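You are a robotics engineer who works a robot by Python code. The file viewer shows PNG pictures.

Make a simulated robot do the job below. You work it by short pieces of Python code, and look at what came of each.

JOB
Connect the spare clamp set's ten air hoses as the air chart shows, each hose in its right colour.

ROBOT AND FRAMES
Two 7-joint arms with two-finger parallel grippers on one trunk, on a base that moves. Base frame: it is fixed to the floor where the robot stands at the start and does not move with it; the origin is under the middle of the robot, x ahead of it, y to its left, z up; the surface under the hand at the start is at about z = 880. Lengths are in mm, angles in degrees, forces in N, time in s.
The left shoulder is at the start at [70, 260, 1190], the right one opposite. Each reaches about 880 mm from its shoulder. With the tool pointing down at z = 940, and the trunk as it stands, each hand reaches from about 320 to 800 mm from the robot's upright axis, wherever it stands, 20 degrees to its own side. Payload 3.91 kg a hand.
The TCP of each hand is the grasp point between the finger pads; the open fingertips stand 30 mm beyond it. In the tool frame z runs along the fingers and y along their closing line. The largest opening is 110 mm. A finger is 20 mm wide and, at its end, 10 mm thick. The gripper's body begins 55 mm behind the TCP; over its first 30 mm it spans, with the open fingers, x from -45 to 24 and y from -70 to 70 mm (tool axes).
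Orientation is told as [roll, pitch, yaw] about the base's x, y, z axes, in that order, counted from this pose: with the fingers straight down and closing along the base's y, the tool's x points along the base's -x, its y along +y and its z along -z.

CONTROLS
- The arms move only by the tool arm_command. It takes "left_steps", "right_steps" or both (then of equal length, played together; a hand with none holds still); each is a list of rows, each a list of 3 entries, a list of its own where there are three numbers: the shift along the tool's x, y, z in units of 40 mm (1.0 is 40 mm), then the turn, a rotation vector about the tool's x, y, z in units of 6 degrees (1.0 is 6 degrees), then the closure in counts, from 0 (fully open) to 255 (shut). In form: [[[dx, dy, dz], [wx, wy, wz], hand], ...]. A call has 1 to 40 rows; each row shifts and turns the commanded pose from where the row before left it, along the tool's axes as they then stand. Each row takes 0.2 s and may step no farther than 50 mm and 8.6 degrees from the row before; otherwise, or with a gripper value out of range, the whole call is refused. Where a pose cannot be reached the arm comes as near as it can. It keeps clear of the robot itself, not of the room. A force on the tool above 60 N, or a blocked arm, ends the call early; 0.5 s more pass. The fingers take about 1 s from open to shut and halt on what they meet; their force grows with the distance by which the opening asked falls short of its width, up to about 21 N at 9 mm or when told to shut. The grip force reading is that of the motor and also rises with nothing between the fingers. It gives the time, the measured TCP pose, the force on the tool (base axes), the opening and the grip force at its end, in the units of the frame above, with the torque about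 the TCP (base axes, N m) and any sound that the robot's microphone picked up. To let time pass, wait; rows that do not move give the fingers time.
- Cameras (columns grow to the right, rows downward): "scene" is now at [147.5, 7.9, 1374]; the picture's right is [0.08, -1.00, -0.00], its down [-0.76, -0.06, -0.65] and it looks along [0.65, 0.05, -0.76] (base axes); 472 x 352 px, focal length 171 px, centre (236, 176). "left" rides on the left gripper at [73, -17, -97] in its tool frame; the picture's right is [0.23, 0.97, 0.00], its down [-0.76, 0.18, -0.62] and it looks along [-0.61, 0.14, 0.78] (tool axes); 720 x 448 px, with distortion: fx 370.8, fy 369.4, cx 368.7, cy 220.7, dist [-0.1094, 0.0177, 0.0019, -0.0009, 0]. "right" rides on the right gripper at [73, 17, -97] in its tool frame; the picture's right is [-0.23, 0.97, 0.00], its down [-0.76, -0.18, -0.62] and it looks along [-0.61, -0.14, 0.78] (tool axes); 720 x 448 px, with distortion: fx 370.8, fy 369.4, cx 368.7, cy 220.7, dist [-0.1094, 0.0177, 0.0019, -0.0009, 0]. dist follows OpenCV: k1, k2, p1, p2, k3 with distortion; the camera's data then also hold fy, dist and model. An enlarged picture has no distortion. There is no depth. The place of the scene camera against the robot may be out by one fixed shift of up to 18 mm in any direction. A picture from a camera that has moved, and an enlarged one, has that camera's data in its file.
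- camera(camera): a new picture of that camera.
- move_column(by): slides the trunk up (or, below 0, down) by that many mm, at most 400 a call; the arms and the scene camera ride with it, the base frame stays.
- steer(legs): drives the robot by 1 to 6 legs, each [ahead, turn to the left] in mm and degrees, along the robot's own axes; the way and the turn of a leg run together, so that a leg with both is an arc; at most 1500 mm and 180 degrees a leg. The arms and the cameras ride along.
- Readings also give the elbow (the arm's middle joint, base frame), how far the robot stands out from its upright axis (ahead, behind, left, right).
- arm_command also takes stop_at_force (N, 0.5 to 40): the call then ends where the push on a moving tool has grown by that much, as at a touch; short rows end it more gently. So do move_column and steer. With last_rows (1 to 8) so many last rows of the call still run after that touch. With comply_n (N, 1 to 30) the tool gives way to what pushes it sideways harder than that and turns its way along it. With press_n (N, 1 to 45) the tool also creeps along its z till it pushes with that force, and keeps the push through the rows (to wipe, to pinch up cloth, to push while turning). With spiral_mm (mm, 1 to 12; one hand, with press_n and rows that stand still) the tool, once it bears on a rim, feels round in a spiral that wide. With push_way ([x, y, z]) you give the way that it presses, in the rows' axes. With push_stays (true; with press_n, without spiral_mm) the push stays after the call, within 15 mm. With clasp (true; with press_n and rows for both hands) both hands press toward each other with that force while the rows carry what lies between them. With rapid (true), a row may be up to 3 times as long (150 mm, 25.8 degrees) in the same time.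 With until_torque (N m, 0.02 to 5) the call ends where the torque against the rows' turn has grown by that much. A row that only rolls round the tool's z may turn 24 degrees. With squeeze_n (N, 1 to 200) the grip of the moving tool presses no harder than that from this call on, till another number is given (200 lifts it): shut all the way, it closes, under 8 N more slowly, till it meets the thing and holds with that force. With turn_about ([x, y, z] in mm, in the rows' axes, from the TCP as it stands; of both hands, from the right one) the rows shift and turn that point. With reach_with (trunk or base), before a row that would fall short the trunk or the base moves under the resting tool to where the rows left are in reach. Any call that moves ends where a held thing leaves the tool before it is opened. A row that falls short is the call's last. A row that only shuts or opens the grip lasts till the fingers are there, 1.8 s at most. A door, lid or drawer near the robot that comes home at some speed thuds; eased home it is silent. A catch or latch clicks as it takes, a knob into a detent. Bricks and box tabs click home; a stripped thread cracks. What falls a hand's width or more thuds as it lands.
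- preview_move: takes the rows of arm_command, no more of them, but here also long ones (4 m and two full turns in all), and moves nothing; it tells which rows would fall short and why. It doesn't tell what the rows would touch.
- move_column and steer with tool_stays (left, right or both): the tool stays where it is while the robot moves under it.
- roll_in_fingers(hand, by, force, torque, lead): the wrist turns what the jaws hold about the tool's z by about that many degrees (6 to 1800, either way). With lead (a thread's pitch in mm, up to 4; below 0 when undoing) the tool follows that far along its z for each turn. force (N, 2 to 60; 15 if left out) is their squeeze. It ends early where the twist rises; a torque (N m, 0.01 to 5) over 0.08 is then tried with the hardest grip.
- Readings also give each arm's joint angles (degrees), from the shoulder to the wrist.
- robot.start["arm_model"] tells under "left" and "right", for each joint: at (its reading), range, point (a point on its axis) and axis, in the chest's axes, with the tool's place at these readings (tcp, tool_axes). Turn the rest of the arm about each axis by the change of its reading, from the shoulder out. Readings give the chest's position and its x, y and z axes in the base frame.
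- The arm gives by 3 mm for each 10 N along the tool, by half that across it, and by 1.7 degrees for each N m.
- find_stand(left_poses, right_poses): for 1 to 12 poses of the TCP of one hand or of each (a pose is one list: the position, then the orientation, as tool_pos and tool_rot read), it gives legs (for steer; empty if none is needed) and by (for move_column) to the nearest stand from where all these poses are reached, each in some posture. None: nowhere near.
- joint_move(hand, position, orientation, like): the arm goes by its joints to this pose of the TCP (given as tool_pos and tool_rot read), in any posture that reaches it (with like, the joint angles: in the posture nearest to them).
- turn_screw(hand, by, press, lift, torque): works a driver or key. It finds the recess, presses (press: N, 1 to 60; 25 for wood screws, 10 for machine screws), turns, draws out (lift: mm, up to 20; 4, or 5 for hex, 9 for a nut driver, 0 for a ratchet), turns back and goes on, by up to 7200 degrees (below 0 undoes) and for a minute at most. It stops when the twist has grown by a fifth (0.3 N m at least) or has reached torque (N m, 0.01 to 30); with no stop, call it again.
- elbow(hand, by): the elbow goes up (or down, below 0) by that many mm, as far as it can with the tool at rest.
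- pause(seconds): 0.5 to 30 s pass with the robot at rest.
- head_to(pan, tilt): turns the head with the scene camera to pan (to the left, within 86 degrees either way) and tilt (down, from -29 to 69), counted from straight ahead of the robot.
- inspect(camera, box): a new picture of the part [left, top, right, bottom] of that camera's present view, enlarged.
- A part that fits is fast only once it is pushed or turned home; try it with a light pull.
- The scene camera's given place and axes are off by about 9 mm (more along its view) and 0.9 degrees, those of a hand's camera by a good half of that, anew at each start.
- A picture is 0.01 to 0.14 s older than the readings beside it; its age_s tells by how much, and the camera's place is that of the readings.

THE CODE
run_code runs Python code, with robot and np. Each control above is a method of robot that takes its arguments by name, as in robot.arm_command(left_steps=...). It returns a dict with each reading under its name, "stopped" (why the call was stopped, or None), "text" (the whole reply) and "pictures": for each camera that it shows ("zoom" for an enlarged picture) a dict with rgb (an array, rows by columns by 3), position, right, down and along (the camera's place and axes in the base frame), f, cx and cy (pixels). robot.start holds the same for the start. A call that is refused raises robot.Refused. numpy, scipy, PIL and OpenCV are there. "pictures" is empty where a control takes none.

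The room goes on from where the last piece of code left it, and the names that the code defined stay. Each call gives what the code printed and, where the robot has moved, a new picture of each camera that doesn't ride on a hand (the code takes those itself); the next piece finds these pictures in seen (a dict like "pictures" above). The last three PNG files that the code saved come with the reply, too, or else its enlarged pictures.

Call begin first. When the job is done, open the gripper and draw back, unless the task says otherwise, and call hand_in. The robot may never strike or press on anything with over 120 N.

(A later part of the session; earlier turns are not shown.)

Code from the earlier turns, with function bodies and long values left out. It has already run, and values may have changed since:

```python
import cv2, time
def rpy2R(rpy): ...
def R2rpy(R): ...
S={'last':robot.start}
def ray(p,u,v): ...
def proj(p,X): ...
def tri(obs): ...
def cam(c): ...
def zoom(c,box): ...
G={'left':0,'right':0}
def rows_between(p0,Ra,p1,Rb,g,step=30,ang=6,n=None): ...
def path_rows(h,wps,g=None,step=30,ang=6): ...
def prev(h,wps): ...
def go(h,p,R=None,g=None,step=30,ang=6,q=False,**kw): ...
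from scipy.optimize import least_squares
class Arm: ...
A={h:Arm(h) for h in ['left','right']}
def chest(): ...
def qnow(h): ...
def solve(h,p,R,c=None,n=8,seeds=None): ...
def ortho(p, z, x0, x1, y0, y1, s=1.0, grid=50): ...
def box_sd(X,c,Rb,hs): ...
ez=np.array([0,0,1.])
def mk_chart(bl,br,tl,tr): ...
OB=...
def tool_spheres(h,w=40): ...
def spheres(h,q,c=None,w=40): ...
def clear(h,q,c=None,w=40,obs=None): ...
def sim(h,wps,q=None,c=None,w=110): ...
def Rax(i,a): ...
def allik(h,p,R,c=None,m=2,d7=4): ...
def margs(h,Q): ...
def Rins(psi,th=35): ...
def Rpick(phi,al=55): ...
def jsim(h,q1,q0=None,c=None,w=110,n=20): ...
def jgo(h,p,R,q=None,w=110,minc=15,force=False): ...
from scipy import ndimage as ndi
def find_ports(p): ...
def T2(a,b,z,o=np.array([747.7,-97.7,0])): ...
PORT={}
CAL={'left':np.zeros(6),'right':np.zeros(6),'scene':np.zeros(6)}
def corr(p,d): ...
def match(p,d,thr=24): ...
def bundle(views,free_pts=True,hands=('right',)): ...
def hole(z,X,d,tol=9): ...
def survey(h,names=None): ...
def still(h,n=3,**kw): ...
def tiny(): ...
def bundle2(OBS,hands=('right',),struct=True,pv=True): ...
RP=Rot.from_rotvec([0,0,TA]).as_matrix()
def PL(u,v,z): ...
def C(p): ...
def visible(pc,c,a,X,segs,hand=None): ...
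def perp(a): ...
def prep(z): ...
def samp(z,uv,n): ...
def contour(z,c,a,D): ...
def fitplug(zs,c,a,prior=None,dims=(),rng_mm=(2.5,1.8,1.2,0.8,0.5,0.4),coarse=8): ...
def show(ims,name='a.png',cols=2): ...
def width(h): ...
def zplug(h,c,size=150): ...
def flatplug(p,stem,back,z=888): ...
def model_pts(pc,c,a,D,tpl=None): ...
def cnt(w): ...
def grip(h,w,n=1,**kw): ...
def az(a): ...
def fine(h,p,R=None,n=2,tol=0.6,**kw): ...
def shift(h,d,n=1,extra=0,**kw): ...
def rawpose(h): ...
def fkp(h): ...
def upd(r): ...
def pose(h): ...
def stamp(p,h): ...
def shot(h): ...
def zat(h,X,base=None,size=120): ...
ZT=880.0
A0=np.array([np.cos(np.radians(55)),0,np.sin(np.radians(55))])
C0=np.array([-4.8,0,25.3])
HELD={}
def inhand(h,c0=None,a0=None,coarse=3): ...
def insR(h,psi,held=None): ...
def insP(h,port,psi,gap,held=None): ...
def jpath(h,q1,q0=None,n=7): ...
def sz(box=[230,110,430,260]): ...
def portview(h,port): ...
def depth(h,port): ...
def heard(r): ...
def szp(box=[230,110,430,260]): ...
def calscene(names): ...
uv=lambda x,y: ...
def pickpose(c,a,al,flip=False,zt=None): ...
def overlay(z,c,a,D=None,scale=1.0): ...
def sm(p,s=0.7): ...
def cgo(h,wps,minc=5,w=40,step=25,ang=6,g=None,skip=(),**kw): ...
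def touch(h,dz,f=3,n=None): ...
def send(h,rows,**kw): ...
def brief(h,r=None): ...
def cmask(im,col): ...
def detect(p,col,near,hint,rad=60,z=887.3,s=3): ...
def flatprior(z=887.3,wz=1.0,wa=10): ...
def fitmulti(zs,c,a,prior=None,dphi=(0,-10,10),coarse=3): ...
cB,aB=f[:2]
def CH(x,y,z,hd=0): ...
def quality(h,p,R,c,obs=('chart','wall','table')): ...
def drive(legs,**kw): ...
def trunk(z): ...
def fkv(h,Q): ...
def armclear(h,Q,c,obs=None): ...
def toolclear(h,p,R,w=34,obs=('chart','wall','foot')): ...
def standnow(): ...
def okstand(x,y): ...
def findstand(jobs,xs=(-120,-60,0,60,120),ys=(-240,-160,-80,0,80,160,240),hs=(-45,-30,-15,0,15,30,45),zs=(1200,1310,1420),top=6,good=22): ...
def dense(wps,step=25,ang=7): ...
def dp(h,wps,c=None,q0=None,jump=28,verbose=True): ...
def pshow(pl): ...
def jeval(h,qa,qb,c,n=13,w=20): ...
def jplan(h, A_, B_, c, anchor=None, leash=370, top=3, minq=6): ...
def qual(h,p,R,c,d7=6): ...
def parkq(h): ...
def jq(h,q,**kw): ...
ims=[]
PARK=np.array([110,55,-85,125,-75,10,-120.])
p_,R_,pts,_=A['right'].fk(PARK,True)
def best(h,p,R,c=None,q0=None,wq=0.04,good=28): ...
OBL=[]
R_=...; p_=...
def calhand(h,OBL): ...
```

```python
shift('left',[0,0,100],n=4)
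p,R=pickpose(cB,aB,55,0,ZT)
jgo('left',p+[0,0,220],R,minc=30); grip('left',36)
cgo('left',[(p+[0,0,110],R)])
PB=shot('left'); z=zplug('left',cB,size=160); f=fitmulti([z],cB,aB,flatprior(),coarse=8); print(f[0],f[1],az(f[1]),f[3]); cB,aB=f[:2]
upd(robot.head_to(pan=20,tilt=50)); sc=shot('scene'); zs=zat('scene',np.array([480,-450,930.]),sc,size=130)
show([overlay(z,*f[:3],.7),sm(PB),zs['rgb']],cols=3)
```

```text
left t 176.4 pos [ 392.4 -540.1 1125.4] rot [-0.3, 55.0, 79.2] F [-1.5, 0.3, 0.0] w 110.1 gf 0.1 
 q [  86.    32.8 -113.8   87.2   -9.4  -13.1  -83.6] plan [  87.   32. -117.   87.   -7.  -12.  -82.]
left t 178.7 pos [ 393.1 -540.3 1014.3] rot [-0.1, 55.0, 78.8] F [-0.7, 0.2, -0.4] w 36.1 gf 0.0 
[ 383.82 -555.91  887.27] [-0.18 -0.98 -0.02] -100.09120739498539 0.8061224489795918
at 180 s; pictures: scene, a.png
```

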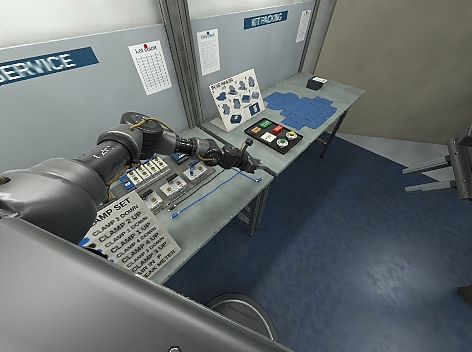

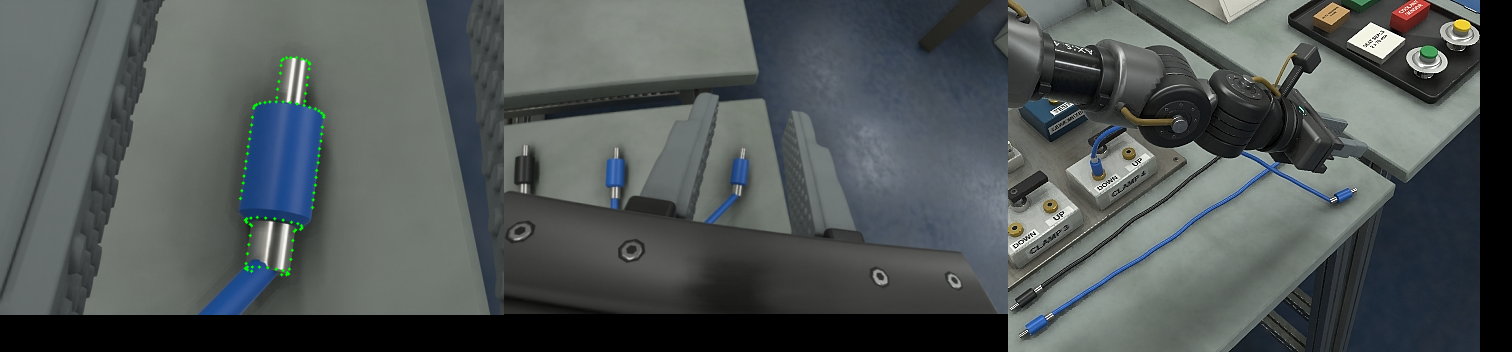

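```python
p,R=pickpose(cB,aB,55,0,ZT); ims=[]
for dz in (45,18):
    cgo('left',[(p+[0,0,dz],R)],g=cnt(32),step=15,skip=('table','dev'))
    z=zplug('left',cB,size=190); f=fitmulti([z],cB,aB,flatprior(),coarse=8,dphi=(0,)); print(f[0],az(f[1]),f[3]); ims.append(overlay(z,*f[:3],.6))
    if f[3]>0.55: cB,aB=f[:2]; p,R=pickpose(cB,aB,55,0,ZT)
    else: break
ims.append(zat('scene',np.array([480,-450,930.]),sc,size=110)['rgb'])
show(ims,cols=3)
```

```text
left t 181.5 pos [ 387.  -539.2  952.4] rot [0.6, 54.8, 80.4] F [0.0, -0.3, -0.4] w 32.3 gf 0.0 
[ 384.03 -557.05  888.55] -99.97994823960269 0.826530612244898
left t 182.2 pos [ 386.4 -539.5  923.4] rot [-0.1, 55.0, 79.9] F [-0.1, -0.1, -1.2] w 32.3 gf 0.1 
[ 380.51 -556.43  887.86] -99.76766409244937 0.7916666666666666
at 182 s; pictures: scene, a.png
```

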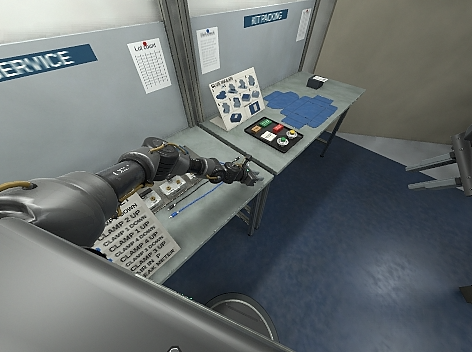

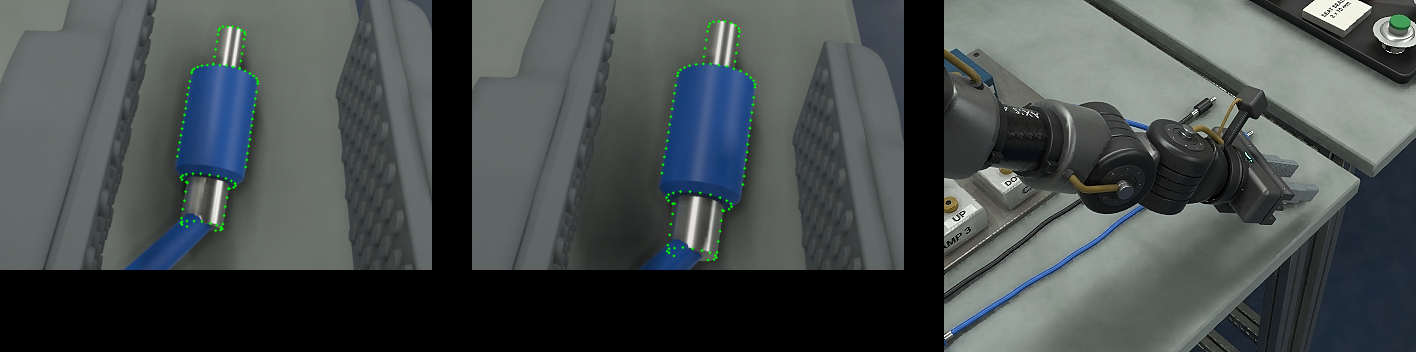

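```python
def take(h,c,a,al=55,flip=0,zt=ZT,lift=30,prior=None,ds=0):
    p,R=pickpose(c+a*ds,a,al,flip,zt)
    send(h,path_rows(h,[(p+[0,0,4],R)],step=7,ang=3)+[[[0,0,0],[0,0,0],G[h]]],stop_at_force=5)
    z=zplug(h,c,size=190); f=fitmulti([z],c,a,prior or flatprior(c[2]),coarse=6,dphi=(0,))
    if f[3]>0.55:
        p2,R2=pickpose(f[0]+f[1]*ds,f[1],al,flip,zt); d=p2-pose(h)[0]; d[2]=0
        if 1<np.linalg.norm(d)<9: shift(h,d,n=2,stop_at_force=5)
        c,a=f[:2]
    else: print('poor fit before grip',f[3])
    r=touch(h,pose(h)[0][2]-p[2]+1.5,f=2.5,n=4); print(' touch',bool(r['stopped']),np.round(pose(h)[0],1),'plan z',round(p[2],1))
    grip(h,0,n=2); brief(h)
    if not 12<width(h)<15.5: raise Exception('odd width')
    if lift: shift(h,[0,0,lift],n=max(1,int(lift/12)),extra=1)
    return overlay(z,*f[:3],.6)
im=take('left',cB,aB); im2=inhand('left'); show([im,im2])
```

```text
touch False [ 378.2 -538.8  905.7] plan z 905.7
left t 186.9 pos [ 377.7 -538.3  905.7] rot [-0.1, 55.1, 80.3] F [-1.9, 1.4, 2.9] w 13.5 gf 20.7 
inhand c [-5.55 -0.19 25.95] a [0.58 0.02 0.81] angle 54.5 good 0.88
at 188 s; pictures: scene, a.png
```

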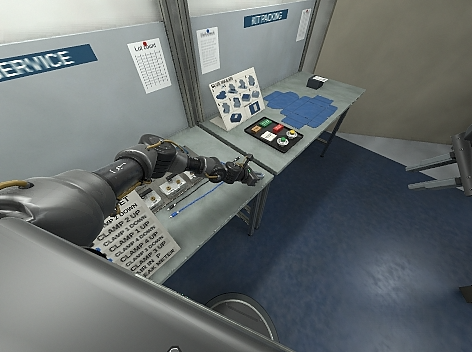

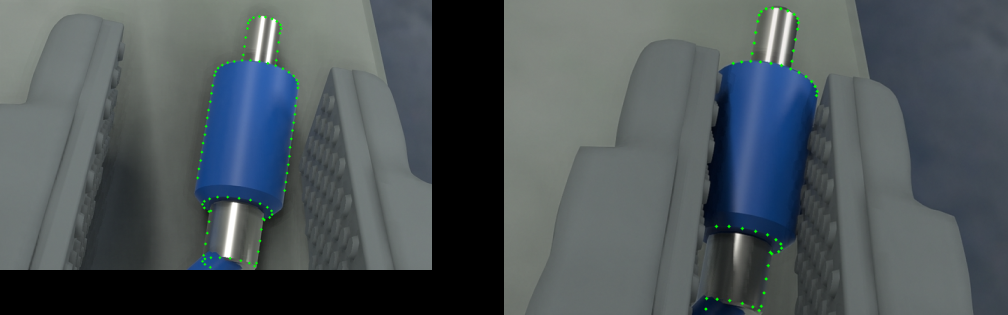

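```python
h='left'; pi,Ri=insP(h,'3A',-95,8)
wps=[([430,-490,1050],rpy2R([0,30,85])),([570,-430,1130],rpy2R([0,10,130])),([680,-290,1170],rpy2R([0,0,200])),(pi+[0,-20,130],Ri),(pi+[0,0,60],Ri),(pi,Ri)]
pshow(dp(h,[pose(h)]+wps,q0=qnow(h))); print(sim(h,wps,w=15)); print(prev(h,wps))
```

```text
cost 99 min q 11.5 n 43 [  64.   23. -114.   63.    6.   -7.  -94.] [ 64.  70. -96.  56. -30.  33.  55.]
(0.1, array([ 58.06,  69.6 , -84.91,  54.38, -37.11,  30.91,  49.26]), {'chart': (82, 'upper'), 'foot': (214, 'tool'), 'wall': (156, 'tool'), 'table': (61, 'tool'), 'dev': (43, 'tool')})
every row is in reach
at 188 s; pictures: scene
```

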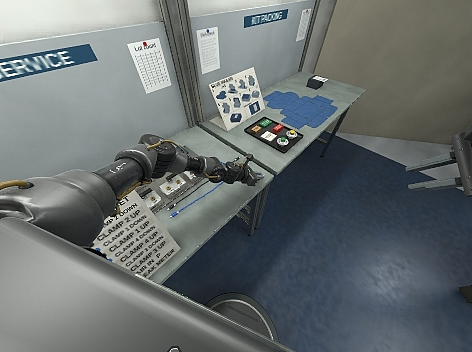

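```python
upd(robot.head_to(pan=40,tilt=45))
def sv(X=(650,-280,1000),size=130):
    sc=shot('scene'); z=zat('scene',np.array(X,float),sc,size=size); return (z or sc)['rgb']
ims=[]
for w in wps[:5]:
    cgo(h,[w],step=20,ang=6,w=15); ims.append(sv())
ims.append(inhand(h)); print(qnow(h)); show(ims,cols=3)
```

```text
left t 191.0 pos [ 429.9 -490.7 1049.3] rot [0.4, 30.0, 85.4] F [-0.2, 0.1, -0.5] w 13.5 gf 20.8 
left t 193.3 pos [ 570.8 -429.8 1129.9] rot [0.2, 10.1, 129.6] F [-0.1, 0.5, 0.6] w 13.5 gf 20.8 
left t 196.4 pos [ 678.1 -291.4 1172.7] rot [0.1, 0.4, -160.0] F [0.2, 0.4, -1.0] w 13.6 gf 20.8 
left t 199.7 pos [ 749.8 -149.7 1130.8] rot [0.0, -35.5, -95.0] F [0.5, 0.3, 0.3] w 13.6 gf 21.3 
left t 201.2 pos [ 750.4 -130.2 1061. ] rot [-0.1, -35.5, -95.1] F [0.4, -0.6, -0.5] w 13.6 gf 21.3 
inhand c [-5.53 -0.08 25.9 ] a [0.58 0.01 0.81] angle 54.4 good 0.98
[ 71.3  74.7 -94.7  62.5 -39.5  29.7  53.4]
at 201 s; pictures: scene, a.png
```

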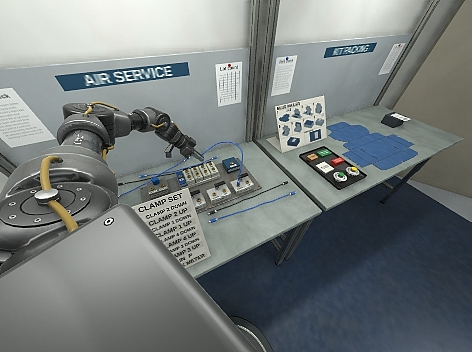

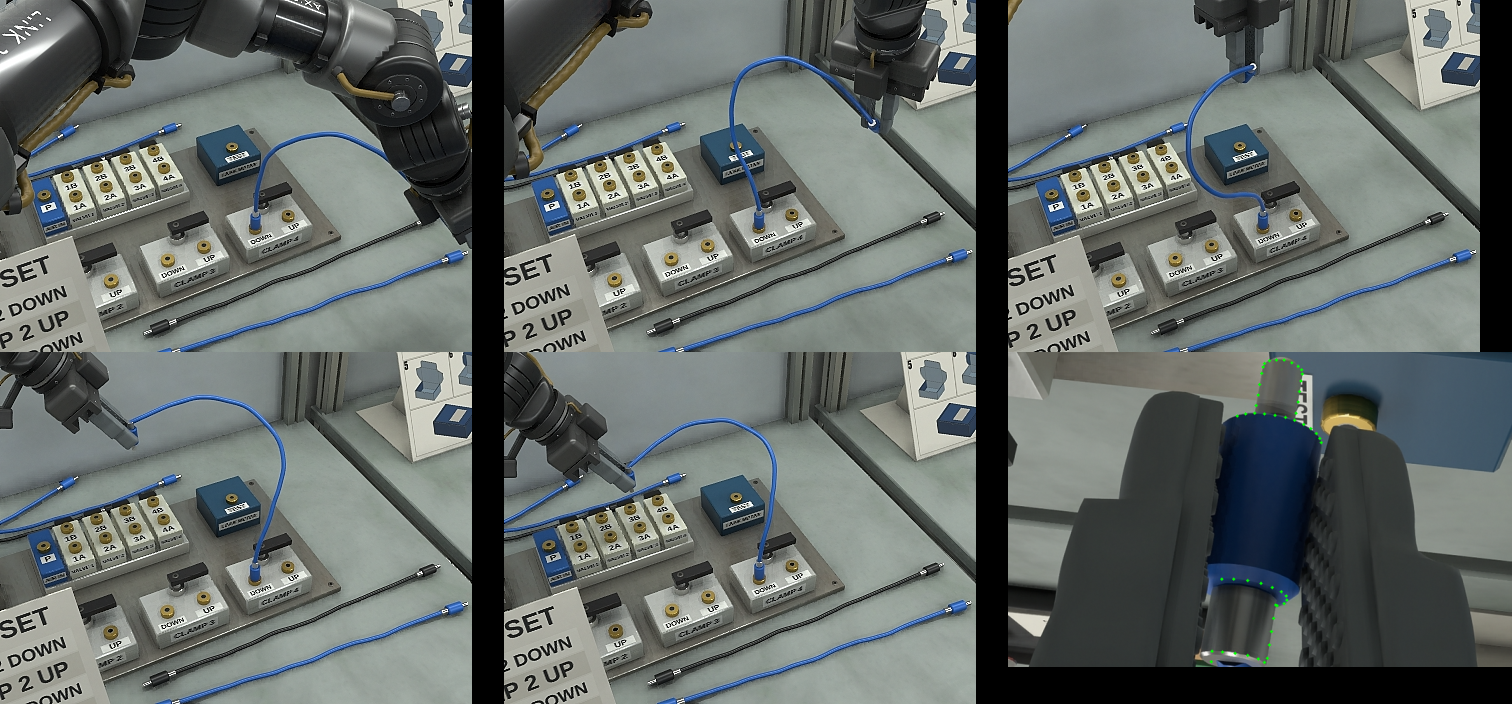

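```python
def align(h,port,psi,gap=8,redo=True):
    pi,Ri=insP(h,port,psi,gap)
    cgo(h,[(pi,Ri)],step=10,ang=4,w=15,skip=('dev',),stop_at_force=6)
    old=HELD[h]; im=inhand(h,*old)
    if np.linalg.norm(HELD[h][0]-old[0])>3.5: print('held moved?'); 
    z,im2,tip=portview(h,port); c=hole(z,PORT[port],CAL[h],tol=5); X=PORT[port].copy()
    if c:
        o,d=ray(C(z),c[0],c[1]); X=o+d*((X-o)@d); cv2.drawMarker(im2,(int(c[0]),int(c[1])),(255,255,0),0,10,1)
    p,R=pose(h); tilt=R@HELD[h][1]
    print('hole',bool(c),'port corr',X-PORT[port],'tip-port',tip-X,'axis',tilt)
    S['X']=X
    return [im,sm(im2)]
def tipnow(h):
    p,R=pose(h); ct,at=HELD[h]; return p+R@(ct+at*24)
def push(h,port,fmax=24):
    X=S['X']; d=X-tipnow(h); gap=-d[2]; d[2]=0
    if np.linalg.norm(d)>0.3: shift(h,d,extra=1)
    shift(h,[0,0,-(gap-2.5)],n=2,stop_at_force=4)
    r=shift(h,[0,0,-9.5],n=8,stop_at_force=5); dz=(tipnow(h)-X)[2]; print('entered',round(dz,1),r[h+'_wrist_force'])
    if dz>-3.5: shift(h,[0,0,6],n=2,extra=1); print('ON RIM'); return False
    snap=bool(heard(r))
    for i in range(10):
        if snap: break
        r=shift(h,[0,0,-1.6],extra=1); F=r[h+'_wrist_force']; snap=bool(heard(r))
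        if F[2]>fmax or np.hypot(F[0],F[1])>15: break
    print('snap',snap,np.round(tipnow(h)-X,1),r[h+'_wrist_force'])
    if not snap: shift(h,[0,0,3],extra=1); return False
    r=shift(h,[0,0,-1],extra=1)
    for i in range(10):
        r=shift(h,[0,0,1.5],extra=2); F=r[h+'_wrist_force']
        if F[2]<-4: break
    dz=(tipnow(h)-X)[2]; print('pull',F,'depth',round(dz,1)); shift(h,[0,0,-1.8],extra=1)
    return F[2]<-4
def release(h,back=45,up=50,w=27):
    grip(h,w,n=2); p,R=pose(h); b=-R[:,2]
    r=shift(h,b*back,n=5,stop_at_force=5)
    if up and not r['stopped']: shift(h,b*20+[0,0,up],n=5,extra=1,stop_at_force=5)
    brief(h)
ims=align(h,'3A',-95); show(ims)
```

```text
left t 204.4 pos [ 751.2 -131.6 1002.2] rot [-0.1, -35.6, -95.0] F [0.6, 0.7, 0.6] w 13.5 gf 20.9 
inhand c [-5.43 -0.12 25.74] a [0.58 0.01 0.81] angle 54.4 good 0.98
hole False port corr [0. 0. 0.] tip-port [ 0.79 -1.02  8.41] axis [ 0.01 -0.   -1.  ]
at 204 s; pictures: scene, a.png
```

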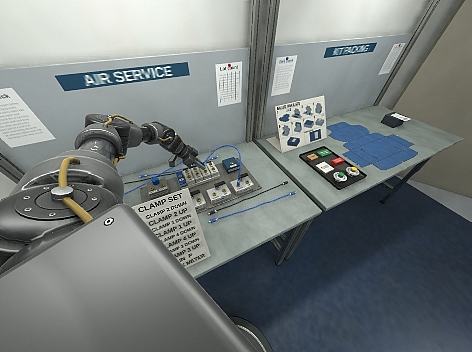

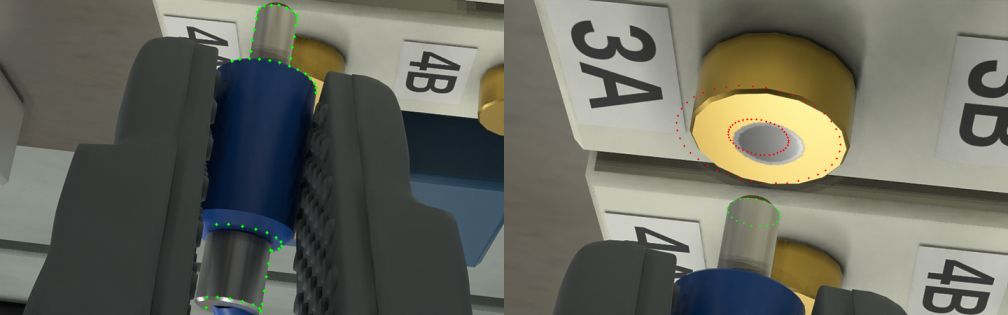

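```python
hole_dark=hole
def hole(z,X,d,tol=9):
    pc=corr(z,d); u,v=proj(pc,X); dist=np.dot(X-pc['position'],pc['along']); s=z['f']/dist
    im=cv2.GaussianBlur(np.asarray(z['rgb']).astype('float32'),(0,0),1.0)
    R_=int(15*s); u0,v0=int(max(u-R_,0)),int(max(v-R_,0)); im=im[v0:int(v+R_),u0:int(u+R_)]
    if im.size==0: return None
    sat=(im[...,0]-im[...,2])/(im[...,0]+8); bestc=None
    for th in (0.3,0.2,0.12):
        lab,n=ndi.label(sat<th)
        for i in range(1,n+1):
            m=lab==i; a=m.sum()/s/s
            if not 10<a<70: continue
            if m[0].any() or m[-1].any() or m[:,0].any() or m[:,-1].any(): continue
            m=ndi.binary_fill_holes(m); cy,cx=ndi.center_of_mass(m); cx+=u0+.5; cy+=v0+.5; e=np.hypot(cx-u,cy-v)/s
            if e<tol and (bestc is None or e<bestc[2]): bestc=(cx,cy,e)
        if bestc: return bestc
    return hole_dark(z,X,d,tol)
ims=align(h,'3A',-95); ok=push(h,'3A'); print(ok)
z,im2,tip=portview(h,'3A'); show([ims[1],sm(z)])
```

```text
left t 204.9 pos [ 750.9 -129.9 1001.9] rot [0.1, -35.5, -95.0] F [0.9, 0.9, -0.2] w 13.5 gf 20.9 
inhand c [-4.93 -0.25 24.57] a [0.59 0.01 0.81] angle 53.8 good 0.82
hole True port corr [ 1.55 -0.04  0.11] tip-port [-0.96  2.17  8.66] axis [ 0.01  0.01 -1.  ]
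entered -4.3 [1.2, -1.6, 3.9]
   ['heard: snap']
snap True [ -1.1  -0.8 -12.1] [1.1, -2.0, 8.7]
pull [3.7, -4.4, -6.3] depth -12.6
True
at 217 s; pictures: scene, a.png
```

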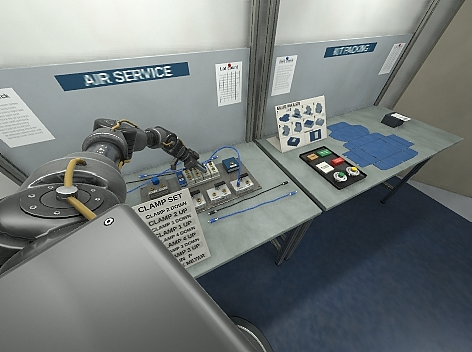

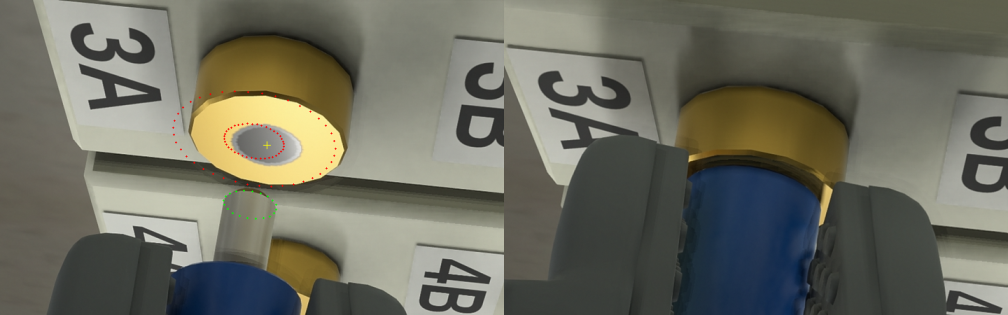

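```python
release(h)
shift(h,[0,20,100],n=4)
jgo(h,[700,-200,1260],Rpick(-70,35),w=30); grip(h,110); still(h,1)
PT=shot(h); sc=shot('scene'); zs=zat('scene',np.array([680,-230,980.]),sc,size=100)
show([PT['rgb'],zs['rgb']])
```

```text
left t 223.6 pos [ 754.3  -94.5 1086.3] rot [0.3, -35.5, -94.9] F [-0.9, 0.1, 0.5] w 27.4 gf 0.0 
left t 227.9 pos [ 700.1 -200.  1261.2] rot [0.1, 35.1, 110.1] F [0.1, -0.1, -0.1] w 27.4 gf 0.1 
 q [ 112.6   77.8 -105.9   93.2  -61.1    1.6  -83.4] plan [ 121.   77. -115.   94.  -59.    3.  -82.]
at 230 s; pictures: scene, a.png
```

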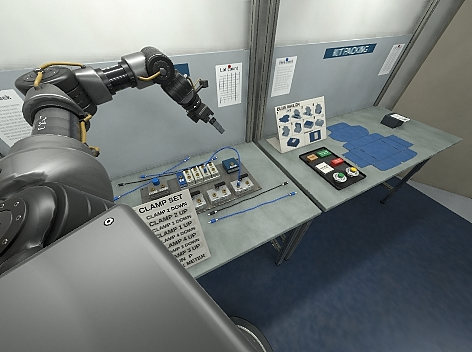

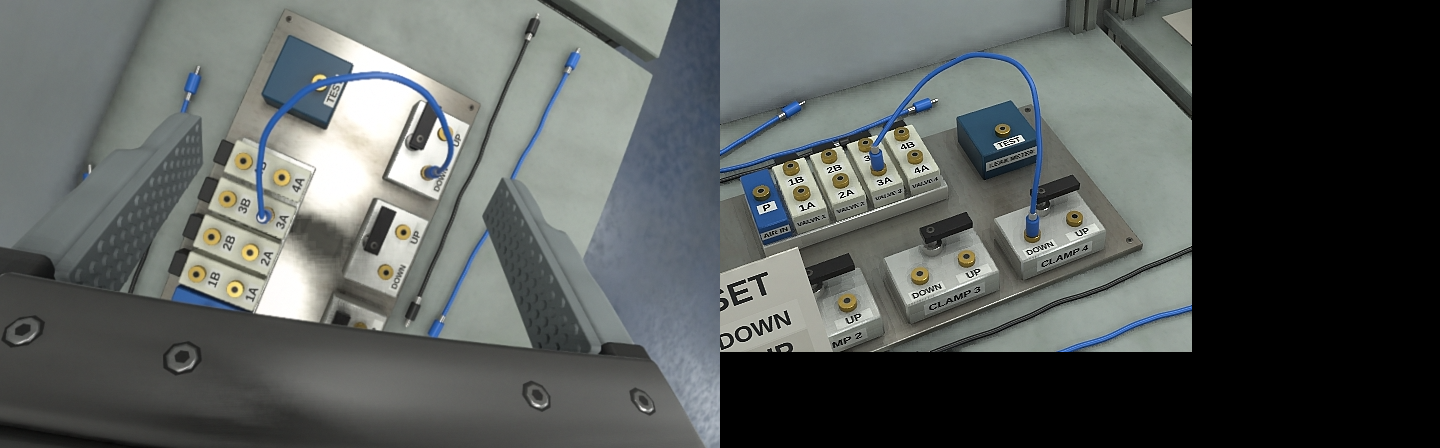

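```python
def bez(Pc,n=30):
    from scipy.special import comb
    t=np.linspace(0,1,n)[:,None]; k=len(Pc)-1
    return sum(comb(k,i)*t**i*(1-t)**(k-i)*Pc[i] for i in range(k+1))
def fithose(views,col,p0,p1,init=None,L=400):
    dts=[(C(v),ndi.distance_transform_edt(~cmask(np.asarray(v['rgb']),col)).astype('float32')) for v in views]
    def res(x):
        X=bez([p0]+list(x.reshape(-1,3))+[p1]); r=[]
        for pc,dt in dts:
            uv=proj(pc,X); d=ndi.map_coordinates(dt,[uv[:,1],uv[:,0]],order=1,mode='nearest'); r.append(d*np.linalg.norm(X-pc['position'],axis=1)/pc['f'])
        sg=np.linalg.norm(np.diff(X,axis=0),axis=1); r.append([(sg.sum()-L)*0.3]); r.append((sg-sg.mean())*0.3)
        return np.concatenate(r)
    d=p1-p0; n=np.cross(d,ez); n/=np.linalg.norm(n); out=[]
    for ang in (-60,-30,0,30,60):
        up=(np.cos(np.radians(ang))*ez+np.sin(np.radians(ang))*n)*np.sqrt(max(L*L-d@d,0))*0.55
        x0=np.array([p0+d*0.05+up*.6,p0+d*.5+up*1.4,p0+d*.95+up*.6]).ravel(); out.append(least_squares(res,x0,loss='soft_l1',f_scale=3,max_nfev=30,x_scale=10))
    s=min(out,key=lambda s:s.cost); X=bez([p0]+list(s.x.reshape(-1,3))+[p1]); return X,s.cost
HOSE={}
X,cst=fithose([PT,zs],'blue',PORT['3A']+ez*34,PORT['C4D']+ez*34); HOSE['3A']=X; print(cst,np.linalg.norm(np.diff(X,axis=0),axis=1).sum()); print(np.round(X[::2])); print(np.round((X[::2]-PORT['4A'])@RP))
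```

```text
9.978873201420319 400.2260146895213
[[ 749. -150.  986.]
 [ 765. -171. 1000.]
 [ 774. -195. 1018.]
 [ 777. -219. 1037.]
 [ 773. -243. 1056.]
 [ 764. -264. 1072.]
 [ 751. -282. 1084.]
 [ 734. -297. 1091.]
 [ 714. -307. 1091.]
 [ 692. -313. 1085.]
 [ 670. -315. 1073.]
 [ 649. -313. 1055.]
 [ 631. -308. 1033.]
 [ 617. -301. 1007.]
 [ 609. -294.  981.]]
[[   0.   46.   34.]
 [  14.   23.   48.]
 [  20.   -2.   66.]
 [  19.  -26.   85.]
 [  13.  -49.  104.]
 [   2.  -69.  120.]
 [ -14.  -86.  132.]
 [ -33.  -98.  139.]
 [ -54. -106.  139.]
 [ -76. -109.  133.]
 [ -98. -108.  121.]
 [-118. -104.  103.]
 [-136.  -97.   81.]
 [-149.  -88.   55.]
 [-157.  -80.   29.]]
at 230 s; pictures: none, as the robot has not moved
```

```python
CM=np.array([-1.4,0,24.8]); NH=(C0,A0)
def hangR(X,psi): R=Rins(psi,35); return np.array(X,float)-R@CM,R
hs=(-60,-45,-30,-15,0,15)
pk=pickpose(np.array([488,-560,887.3]),np.array([0.05,-1,0]),55,0,ZT)
jobs=[('left',[insP('left','4A',psi,0,NH) for psi in (-45,-30)]),('right',[insP('right','C3D',psi,0,NH) for psi in (0,20,40,60)]),
      ('right',[hangR([450,-330,950],psi) for psi in (30,60)]),('left',[([450,-330,1400],Rpick(phi,70)) for phi in (-80,-50)])]
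o=findstand(jobs,hs=hs,top=8,good=30); print()
o=findstand(jobs+[('left',[pk])],hs=hs,top=8,good=30)
```

```text
27.6 (0, -80, 1310, -15) [36. 33. 33. 35.]
26.7 (60, 80, 1420, -30) [37. 34. 48. 29.]
26.5 (60, 80, 1310, -30) [37. 36. 37. 29.]
26.3 (0, -80, 1420, -15) [32. 31. 46. 29.]
26.0 (0, 80, 1310, -30) [36. 28. 41. 33.]
25.2 (60, 0, 1310, -30) [37. 28. 33. 27.]
24.2 (-60, -80, 1310, -15) [27. 26. 35. 41.]
23.2 (0, 80, 1420, -30) [31. 25. 51. 34.]

9.8 (0, -80, 1310, -30) [36. 12. 39. 20. 14.]
8.4 (-60, -160, 1200, -15) [27. 17. 37. 43. 11.]
8.0 (0, -240, 1200, -15) [22. 12. 25. 28. 16.]
7.4 (0, -80, 1200, -30) [21. 12. 37. 32.  9.]
7.1 (0, -240, 1310, -15) [41. 11. 32. 15. 17.]
6.3 (60, 0, 1310, -45) [35.  8. 36. 14. 13.]
6.2 (60, -80, 1310, -30) [35. 18. 31.  9. 10.]
5.8 (0, -160, 1310, -15) [37. 22. 31. 23.  9.]
at 230 s; pictures: none, as the robot has not moved
```

```python
OTHER={'left':'right','right':'left'}
def clear(h,q,c=None,w=40,obs=None):
    X,r,nm=spheres(h,q,c,w); out={}
    for k,b in OB.items():
        if obs and k not in obs: continue
        d=box_sd(X,*b)-r; i=d.argmin(); out[k]=(round(float(d[i])),nm[i])
    if obs is None:
        o=OTHER[h]; Y,s,_=spheres(o,qnow(o),c,width(o)); d=np.linalg.norm(X[:,None]-Y[None],axis=-1)-r[:,None]-s[None]; out['arm']=(round(float(d.min())),nm[d.min(1).argmin()])
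        if HOSE:
            Y=np.vstack(list(HOSE.values())); d=np.linalg.norm(X[:,None]-Y[None],axis=-1)-r[:,None]-3; out['hose']=(round(float(d.min())),nm[d.min(1).argmin()])
    return out
PARK=np.array([70,65,-50,105,-60,0,-90.])
p_,R_,pts,_=A['right'].fk(PARK,True); print(p_,R2rpy(R_),pts[3],pts[5])
Q=allik('right',[400,-520,-130],rpy2R([0,20,-100]),CH(0,0,0)); print(np.round(Q[::3]))
Q=allik('right',[330,-520,-130],rpy2R([0,0,-120]),CH(0,0,0)); print(np.round(Q[::3]))
```

```text
[ 602.7  -354.35 -114.31] [  -4.26   52.99 -145.82] [ 247.12 -593.    -43.2 ] [ 485.44 -451.07   -0.31]
[[ 157.   31.  142.  108.   12.   46. -118.]
 [ 142.   20.  123.  106.   50.   42. -106.]
 [ -21.  107.   27.  103.  -80.   34. -146.]
 [ -11.  129.  -13.  107.  -37.   44. -134.]
 [ -19.  145.  -32.  108.   -0.   46. -122.]]
[[ 165.   24.  145.  126.  -11.   27. -106.]]
at 230 s; pictures: none, as the robot has not moved
```

```python
for q in ([45,85,-40,100,-60,0,-90],[30,90,-30,95,-60,0,-90],[10,90,-10,95,-50,10,-90],[30,90,-30,80,-60,0,-90],[60,85,-50,90,-55,-20,-90]):
    p_,R_,pts,_=A['right'].fk(q,True); print(q,p_,R_[:,2],pts[3],pts[5])
```

```text
[45, 85, -40, 100, -60, 0, -90] [ 505.21 -566.45 -216.21] [ 0.56  0.17 -0.81] [ 123.93 -635.32  -20.44] [ 399.14 -599.13  -61.99]
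[30, 90, -30, 95, -60, 0, -90] [ 467.88 -637.45 -231.52] [ 0.5   0.04 -0.87] [ 100.77 -638.5     0.14] [ 373.19 -645.74  -67.  ]
[10, 90, -10, 95, -50, 10, -90] [ 501.2  -601.43 -202.52] [ 0.62  0.23 -0.75] [ 100.75 -638.5     0.18] [ 384.22 -644.78  -59.22]
[30, 90, -30, 80, -60, 0, -90] [ 455.65 -732.5  -231.51] [ 0.49 -0.09 -0.87] [ 100.77 -638.5     0.14] [ 362.04 -716.01  -67.  ]
[60, 85, -50, 90, -55, -20, -90] [ 544.24 -693.49 -155.07] [ 0.69 -0.26 -0.68] [ 128.81 -634.99  -10.95] [ 413.61 -643.8   -26.36]
at 230 s; pictures: none, as the robot has not moved
```

```python
PARK=np.array([50,92,-45,100,-50,0,-90.])
jq('right',PARK,w=30)
def wrap(a): return (a+180)%360-180
def legs_to(x,y,hd):
    s=standnow(); d=np.array([x-s[0],y-s[1]]); L=np.linalg.norm(d)
    if L<15: return [[0,float(wrap(hd-s[3]))]]
    a=az(d)
    if abs(wrap(a-s[3]))+abs(wrap(a-hd))>abs(wrap(a+180-s[3]))+abs(wrap(a+180-hd)): a=wrap(a+180); L=-L
    return [l for l in [[0,float(wrap(a-s[3]))],[float(L),0],[0,float(wrap(hd-a))]] if abs(l[0])+abs(l[1])>0.7]
def drivesim(legs):
    s=standnow().copy(); worst={}
    for L,T in legs:
        for i in range(10):
            s[3]+=T/20; s[:2]+=L/10*np.array([np.cos(np.radians(s[3])),np.sin(np.radians(s[3]))]); s[3]+=T/20
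            for h in A:
                for k,v in clear(h,qnow(h),CH(*s),width(h)).items():
                    if k not in worst or v[0]<worst[k][0]: worst[k]=(v[0],h,v[1])
    return worst
def goto(x,y,hd,minc=40,**kw):
    lg=legs_to(x,y,hd); w=drivesim(lg); print(np.round(lg).tolist(),{k:v for k,v in w.items() if v[0]<120})
    if min(v[0] for v in w.values())<minc: raise Exception('drive clearance')
    drive(lg,**kw); print(standnow())
goto(0,-80,-55)
h='left'; p,R=pk; jgo(h,p+[0,0,240],R,minc=30); grip(h,34); print(sim(h,[(p+[0,0,70],R),(p,R)],w=34))
cgo(h,[(p+[0,0,90],R)])
PB=shot(h); c,a=detect(PB,'blue',[488,-560],-87); z=zplug(h,c,size=160); f=fitmulti([z],c,a,flatprior(),coarse=4); print(f[0],f[1],az(f[1]),f[3]); cB,aB=f[:2]
show([overlay(z,*f[:3],.6),sm(PB,.6)])
```

```text
right t 232.4 pos [-349.2 -748.3 1260.2] rot [2.9, 44.8, 130.2] F [0.5, -0.1, 0.2] w 30.7 gf 0.1 
 q [ 67.9  91.7 -62.2 100.  -50.7  -0.3 -90.3] plan [ 50.  92. -45. 100. -50.   0. -90.]
[[0.0, 12.0], [106.0, 0.0], [0.0, -7.0]] {}
base [2.1, -76.1, -55.1] 
[   0.8  -82.7 1418.5  -55. ]
left t 237.6 pos [ 487.  -541.8 1145.6] rot [-0.2, 55.0, 92.6] F [0.2, -0.9, 0.1] w 109.8 gf 0.0 
 q [ 77.5  37.8 -95.7 100.7 -22.5 -31.4 -82.8] plan [ 79.  38. -97. 101. -22. -31. -82.]
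(0.0, array([  54.2 ,   24.56, -103.88,   65.85,    7.56,  -15.57, -101.34]), {'chart': (43, 'upper'), 'foot': (243, 'fore'), 'wall': (321, 'upper'), 'table': (9, 'tool'), 'dev': (37, 'tool'), 'arm': (390, 'upper'), 'hose': (76, 'wrist')})
left t 240.2 pos [ 487.9 -543.6  998.5] rot [-0.1, 55.0, 92.6] F [0.2, 0.0, -0.5] w 33.9 gf 0.0 
[ 493.35 -558.45  890.82] [ 0.03 -1.   -0.01] -88.1401644602236 0.7551020408163265
at 240 s; pictures: scene, a.png
```

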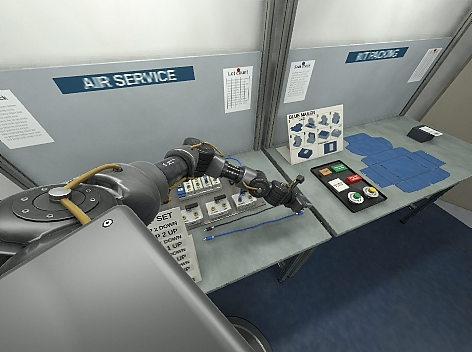

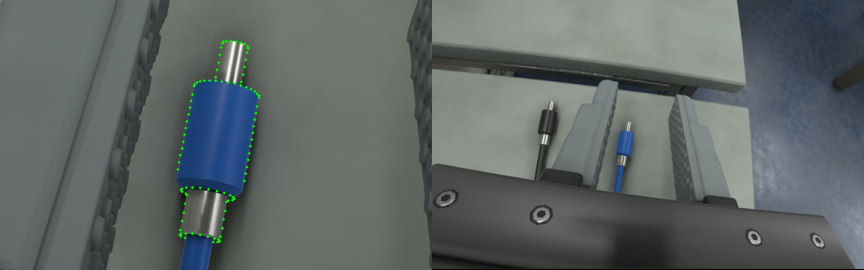

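```python
def cgo(h,wps,minc=5,w=40,step=25,ang=6,g=None,skip=(),q=False,**kw):
    e,qq,c=sim(h,wps,w=w); skip=tuple(skip)+('hose',)
    if e>2 or min(v[0] for k,v in c.items() if k not in skip)<minc: raise Exception(f'bad path {e} {np.round(qq)} {c}')
    r=send(h,path_rows(h,wps,g,step,ang)+[[[0,0,0],[0,0,0],G[h] if g is None else g]],**kw)
    if not q: brief(h)
    cl={k:v for k,v in clear(h,qnow(h),w=width(h)).items() if v[0]<35 and not(k in('table','dev') and v[1]=='tool')}
    if cl: print('  near',cl)
    err=np.linalg.norm(pose(h)[0]-np.array(wps[-1][0]))
    if err>5 or r['stopped']: raise Exception(f'fell short {err} {r["text"][-400:]}')
    return r
def jgo(h,p,R,q=None,w=110,minc=25,force=False):
    if q is None: q=best(h,p,R,q0=qnow(h))
    if q is None: raise Exception('no ik')
    c=jsim(h,q,w=w)
    if min(v[0] for v in c.values())<minc and not force: raise Exception('clearance %s'%c)
    r=upd(robot.joint_move(hand=h,position=[float(x) for x in p],orientation=[float(x) for x in R2rpy(R)],like=[float(x) for x in q])); brief(h); print(' q',qnow(h))
    if r['stopped']: raise Exception(r['stopped'])
    return r
def inhand(h,c0=None,a0=None,coarse=3):
    p,R=pose(h); c0=C0 if c0 is None else c0; a0=A0 if a0 is None else a0
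    z=zplug(h,p+R@c0,size=200); z['w']=15
    pr=lambda c,a:np.array([(R.T@a)[1]*40,((R.T@(c-p))[1]+0.15)*1.5])
    fs=[fitplug([z],p+R@c0,R@a0,coarse=co,prior=pr,rng_mm=rg) for co,rg in ((0,(1.0,.7,.5,.4)),(coarse,(2.5,1.8,1.2,.8,.5,.4)),(coarse,(1.2,.8,.5,.4)))]
    f=max(fs,key=lambda f:f[3])
    ct,at=R.T@(f[0]-p),R.T@f[1]; print('inhand c',ct,'angle',round(np.degrees(np.arctan2(at[2],at[0])),1),'ay',round(at[1],3),'good',[round(float(x[3]),2) for x in fs])
    HELD[h]=(ct,at); return overlay(z,*f[:3],0.6)
cB[2]=887.3; p,R=pickpose(cB,aB,55,0,ZT)
cgo(h,[(p+[0,0,25],R)],step=15,skip=('table',))
z=zplug(h,cB,size=190); f=fitmulti([z],cB,aB,flatprior(),coarse=5,dphi=(0,)); print(f[0],az(f[1]),f[3]); cB,aB=f[:2]
im=take(h,cB,aB); im2=inhand(h)
wps=[([480,-470,1100],Rpick(-85,55)),([460,-380,1300],Rpick(-80,65)),([450,-340,1410],Rpick(-70,70))]
print(sim(h,wps,w=15))
show([im,im2])
```

```text
left t 241.8 pos [ 491.  -539.5  928.9] rot [-0.2, 55.0, 92.1] F [-0.1, -0.1, 0.7] w 33.9 gf 0.0 
[ 492.79 -558.51  888.36] -87.86102401114974 0.8125
 touch True [ 492.5 -541.9  906.4] plan z 905.7
left t 245.4 pos [ 492.5 -541.7  906.3] rot [0.5, 54.8, 92.6] F [0.2, 0.2, 0.4] w 13.7 gf 21.0 
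inhand c [-5.42 -0.28 24.5 ] angle 54.9 ay -0.016 good [0.89, 0.88, 0.84]
(42.7, array([ 157.93,   37.51, -146.  ,  143.  ,  -27.92,  -34.01,  -19.75]), {'chart': (60, 'upper'), 'foot': (272, 'fore'), 'wall': (276, 'upper'), 'table': (64, 'tool'), 'dev': (51, 'tool'), 'arm': (390, 'upper'), 'hose': (87, 'wrist')})
at 246 s; pictures: scene, a.png
```

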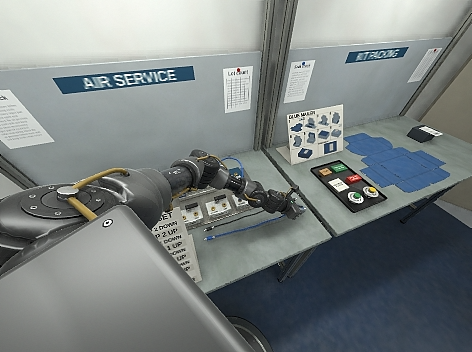

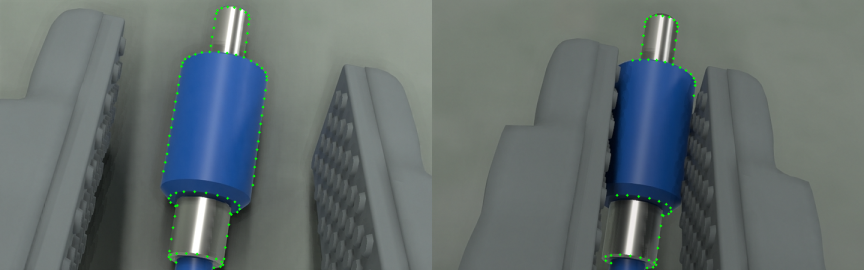

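```python
wps=[([490,-500,1100],Rpick(-85,55)),([480,-420,1300],Rpick(-75,60)),([470,-390,1400],Rpick(-65,65))]
print(sim(h,wps,w=15))
for hd in (-55,-45,-35,-25,-15):
    Q,s=qual(h,*wps[-1],CH(0,-82,1418,hd)); print(hd,s.max(initial=-1).round(),np.round(Q[s.argmax()]) if len(Q) else None, clear('right',qnow('right'),CH(0,-82,1418,hd))['chart'],A['right'].fk(qnow('right'))[0]@CH(0,0,0,hd)[1].T+[0,-82,1418])
cgo(h,wps,w=15,step=20); print(qnow(h))
upd(robot.head_to(pan=20,tilt=40)); show([sv((470,-380,1120),230)])
```

```text
(4.8, array([124.71,  37.45, -98.49, 143.  , -83.  , -37.22,   7.76]), {'chart': (62, 'upper'), 'foot': (276, 'fore'), 'wall': (286, 'upper'), 'table': (68, 'tool'), 'dev': (55, 'tool'), 'arm': (390, 'upper'), 'hose': (88, 'wrist')})
-55 -1.0 None (661, 'upper') [-209.56 -852.49 1265.72]
-45 -1.0 None (639, 'upper') [ -72.58 -877.18 1265.72]
-35 21.0 [ 121.   20. -103.  123.  -53.  -39.  -20.] (613, 'upper') [  66.6  -877.7  1265.72]
-25 31.0 [115.  12. -98. 113. -47. -36. -32.] (583, 'upper') [ 203.76 -854.05 1265.72]
-15 25.0 [109.   2. -91. 103. -44. -33. -44.] (550, 'upper') [ 334.73 -806.93 1265.72]
Traceback (most recent call last):
  File "code66", line 6, in <module>
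    cgo(h,wps,w=15,step=20); print(qnow(h))
    ~~~^^^^^^^^^^^^^^^^^^^^
  File "code65", line 4, in cgo
    if e>2 or min(v[0] for k,v in c.items() if k not in skip)<minc: raise Exception(f'bad path {e} {np.round(qq)} {c}')
                                                                    ^^^^^^^^^^^^^^^^^^^^^^^^^^^^^^^^^^^^^^^^^^^^^^^^^^^
Exception: bad path 4.8 [125.  37. -98. 143. -83. -37.   8.] {'chart': (62, 'upper'), 'foot': (276, 'fore'), 'wall': (286, 'upper'), 'table': (68, 'tool'), 'dev': (55, 'tool'), 'arm': (390, 'upper'), 'hose': (88, 'wrist')}
at 246 s; pictures: none, as the robot has not moved
```

```python
cgo(h,[([490,-500,1080],Rpick(-85,55)),([485,-450,1200],Rpick(-78,58))],w=15,step=20)
drive([[0,30]],tool_stays='left'); brief(h); print(qnow(h),standnow())
cgo(h,[([470,-360,1405],Rpick(-65,65))],w=15,step=15); print(qnow(h))
drive([[0,8]],tool_stays='left'); brief(h); print(qnow(h),standnow())
upd(robot.head_to(pan=-15,tilt=45)); show([sv((470,-360,1120),230)])
```

```text
left t 250.0 pos [ 484.4 -447.9 1197.8] rot [0.3, 58.2, 101.9] F [0.0, 0.5, -0.1] w 13.6 gf 20.9 
base [2.8, -80.1, -25.2] 
left t 255.2 pos [ 484.3 -449.6 1198. ] rot [-0.1, 58.1, 101.8] F [-0.7, -1.5, -0.9] w 13.6 gf 21.1 
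[ 82.    9.5 -92.9  93.6 -28.7 -30.6 -80. ] [   0.9   -79.8  1413.5   -25.16]
left t 259.2 pos [ 471.1 -360.1 1404.9] rot [-0.2, 64.8, 114.9] F [0.5, -0.8, -0.6] w 13.6 gf 21.0 
[106.2  15.2 -80.8 117.4 -63.4 -37.7 -32.8]
base [1.9, -82.4, -17.4] 
left t 261.7 pos [ 471.  -360.7 1404.9] rot [-0.4, 65.1, 114.6] F [-0.5, -0.2, 0.2] w 13.6 gf 20.7 
[103.5   7.6 -79.4 109.5 -56.5 -35.7 -43.6] [   1.2   -79.6  1411.5   -17.14]
at 263 s; pictures: scene, a.png
```

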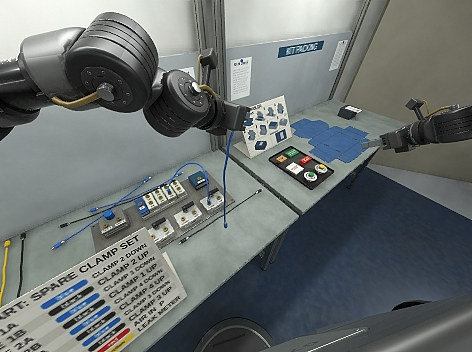

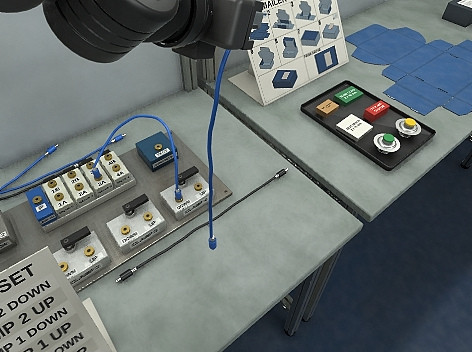

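```python
def tail(h):
    p,R=pose(h); ct,at=HELD[h]; return p+R@(ct-at*22)
def blob(z,col,X,rad=60):
    # plug body blob nearest to projected X in any picture
    pc=C(z); u,v=proj(pc,X); s=z['f']/np.dot(X-pc['position'],pc['along'])
    m=cmask(np.asarray(z['rgb']),col).astype('uint8'); m=cv2.morphologyEx(m,cv2.MORPH_CLOSE,np.ones((3,3),'uint8'))
    k=int(10*s)|1; m=cv2.morphologyEx(m,cv2.MORPH_OPEN,cv2.getStructuringElement(cv2.MORPH_ELLIPSE,(k,k))); lab,n=ndi.label(m); out=[]
    for i in range(1,n+1):
        I,J=np.nonzero(lab==i); ar=len(I)/s/s
        if 90<ar<750: out.append((np.hypot(J.mean()-u,I.mean()-v)/s,J.mean()+.5,I.mean()+.5))
    out.sort()
    return out[0][1:] if out and out[0][0]<rad else None
def hangpos(h,col,L=418):
    t=tail(h); p,R=pose(h); a=R@HELD[h][1]; g=t-ez*L-a*[1,1,0]*15
    sc=shot('scene'); zs=zat('scene',g,sc,size=70); b=blob(zs,col,g,rad=70)
    if b is None: print('no blob'); return g,zs,None
    o,d=ray(C(zs),*b); X=o+d*(g[2]-o[2])/d[2]; print('guess',g,'seen',X); return X,zs,b
X,zs,b=hangpos('left','blue')
psi=45; pg,Rg=hangR(X,psi); uv=np.array([np.cos(np.radians(psi)),np.sin(np.radians(psi)),0])
Q,s=qual('right',pg,Rg,chest()); print(np.round(Q[::3]),s[::3].round())
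q=best('right',pg-uv*90+ez*30,Rg,q0=qnow('right')); print(q,jsim('right',q)); print(jpath('right',q))
show([zs['rgb']])
```

```text
guess [ 464.1  -345.36  967.45] seen [ 450.65 -298.67  967.45]
[[  34.   27.  -46.  103.  -68.  -36.   64.]
 [  69.   34. -104.  107.  -31.  -24.   82.]] [16. 37.]
[ 45.71  47.88 -67.09 118.63 -53.59 -26.46  74.  ] {'chart': (249, 'tool'), 'foot': (265, 'tool'), 'wall': (557, 'tool'), 'table': (117, 'tool'), 'dev': (155, 'tool'), 'arm': (218, 'wrist'), 'hose': (207, 'tool')}
[[ 307.18 -817.15 1258.8 ]
 [ 348.02 -757.69 1203.95]
 [ 376.61 -689.87 1152.15]
 [ 393.   -615.52 1105.66]
 [ 397.72 -536.57 1066.55]
 [ 391.7  -455.1  1036.55]
 [ 376.21 -373.2  1017.04]]
at 265 s; pictures: a.png
```

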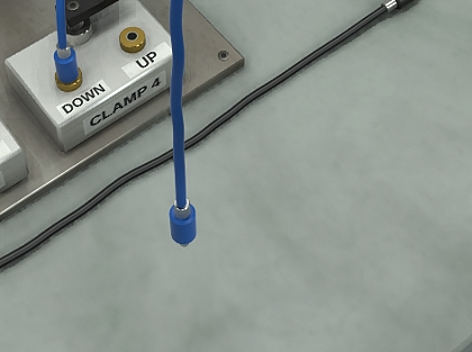

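```python
jgo('right',np.array([460,-320,990])-uv*130,Rg,w=30); grip('right',60); upd(robot.pause(seconds=2))
def hangfit(h,col,X,rad=70,size=240):
    zs=zat('scene',X,shot('scene'),size=60); z=zplug(h,X,size=size); b1=blob(zs,col,X,rad); b2=blob(z,col,X,rad)
    if b2 is None: show([z['rgb'],zs['rgb']]); raise Exception('not seen by hand')
    if b1 is not None:
        Y,e=tri([(C(zs),*b1),(C(z),*b2)]); print('tri',Y,e)
    if b1 is None or max(e)>8:
        o,d=ray(C(z),*b2); Y=o+d*((X-o)@d)
    z=zplug(h,Y,size=170); f=fitmulti([z],Y,-ez,None,dphi=(0,),coarse=5)
    f2=fitplug([z],f[0],f[1],coarse=3); f=max([f,f2],key=lambda f:f[3]); print('fit',f[0],f[1],round(f[3],2))
    return f,[overlay(z,*f[:3],.6),sm(zs,.7)]
f,ims=hangfit('right','blue',np.array([462,-310,955.])); upd(robot.pause(seconds=0.5)); f,ims2=hangfit('right','blue',f[0]); show(ims+ims2,cols=4)
```

```text
right t 268.3 pos [ 367.7 -412.8  988. ] rot [0.1, -35.0, 45.0] F [0.4, 0.3, -0.4] w 30.7 gf 0.1 
 q [ 45.3  52.9 -72.1 114.1 -44.9 -20.9  65.6]
tri [ 438.8  -292.73  989.77] [0.89, 0.89]
fit [ 439.19 -291.    989.8 ] [ 0.01  0.   -1.  ] 0.64
tri [ 438.68 -292.89  989.84] [0.91, 0.91]
fit [ 439.19 -290.99  989.79] [ 0.01  0.   -1.  ] 0.68
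at 272 s; pictures: scene, a.png
```

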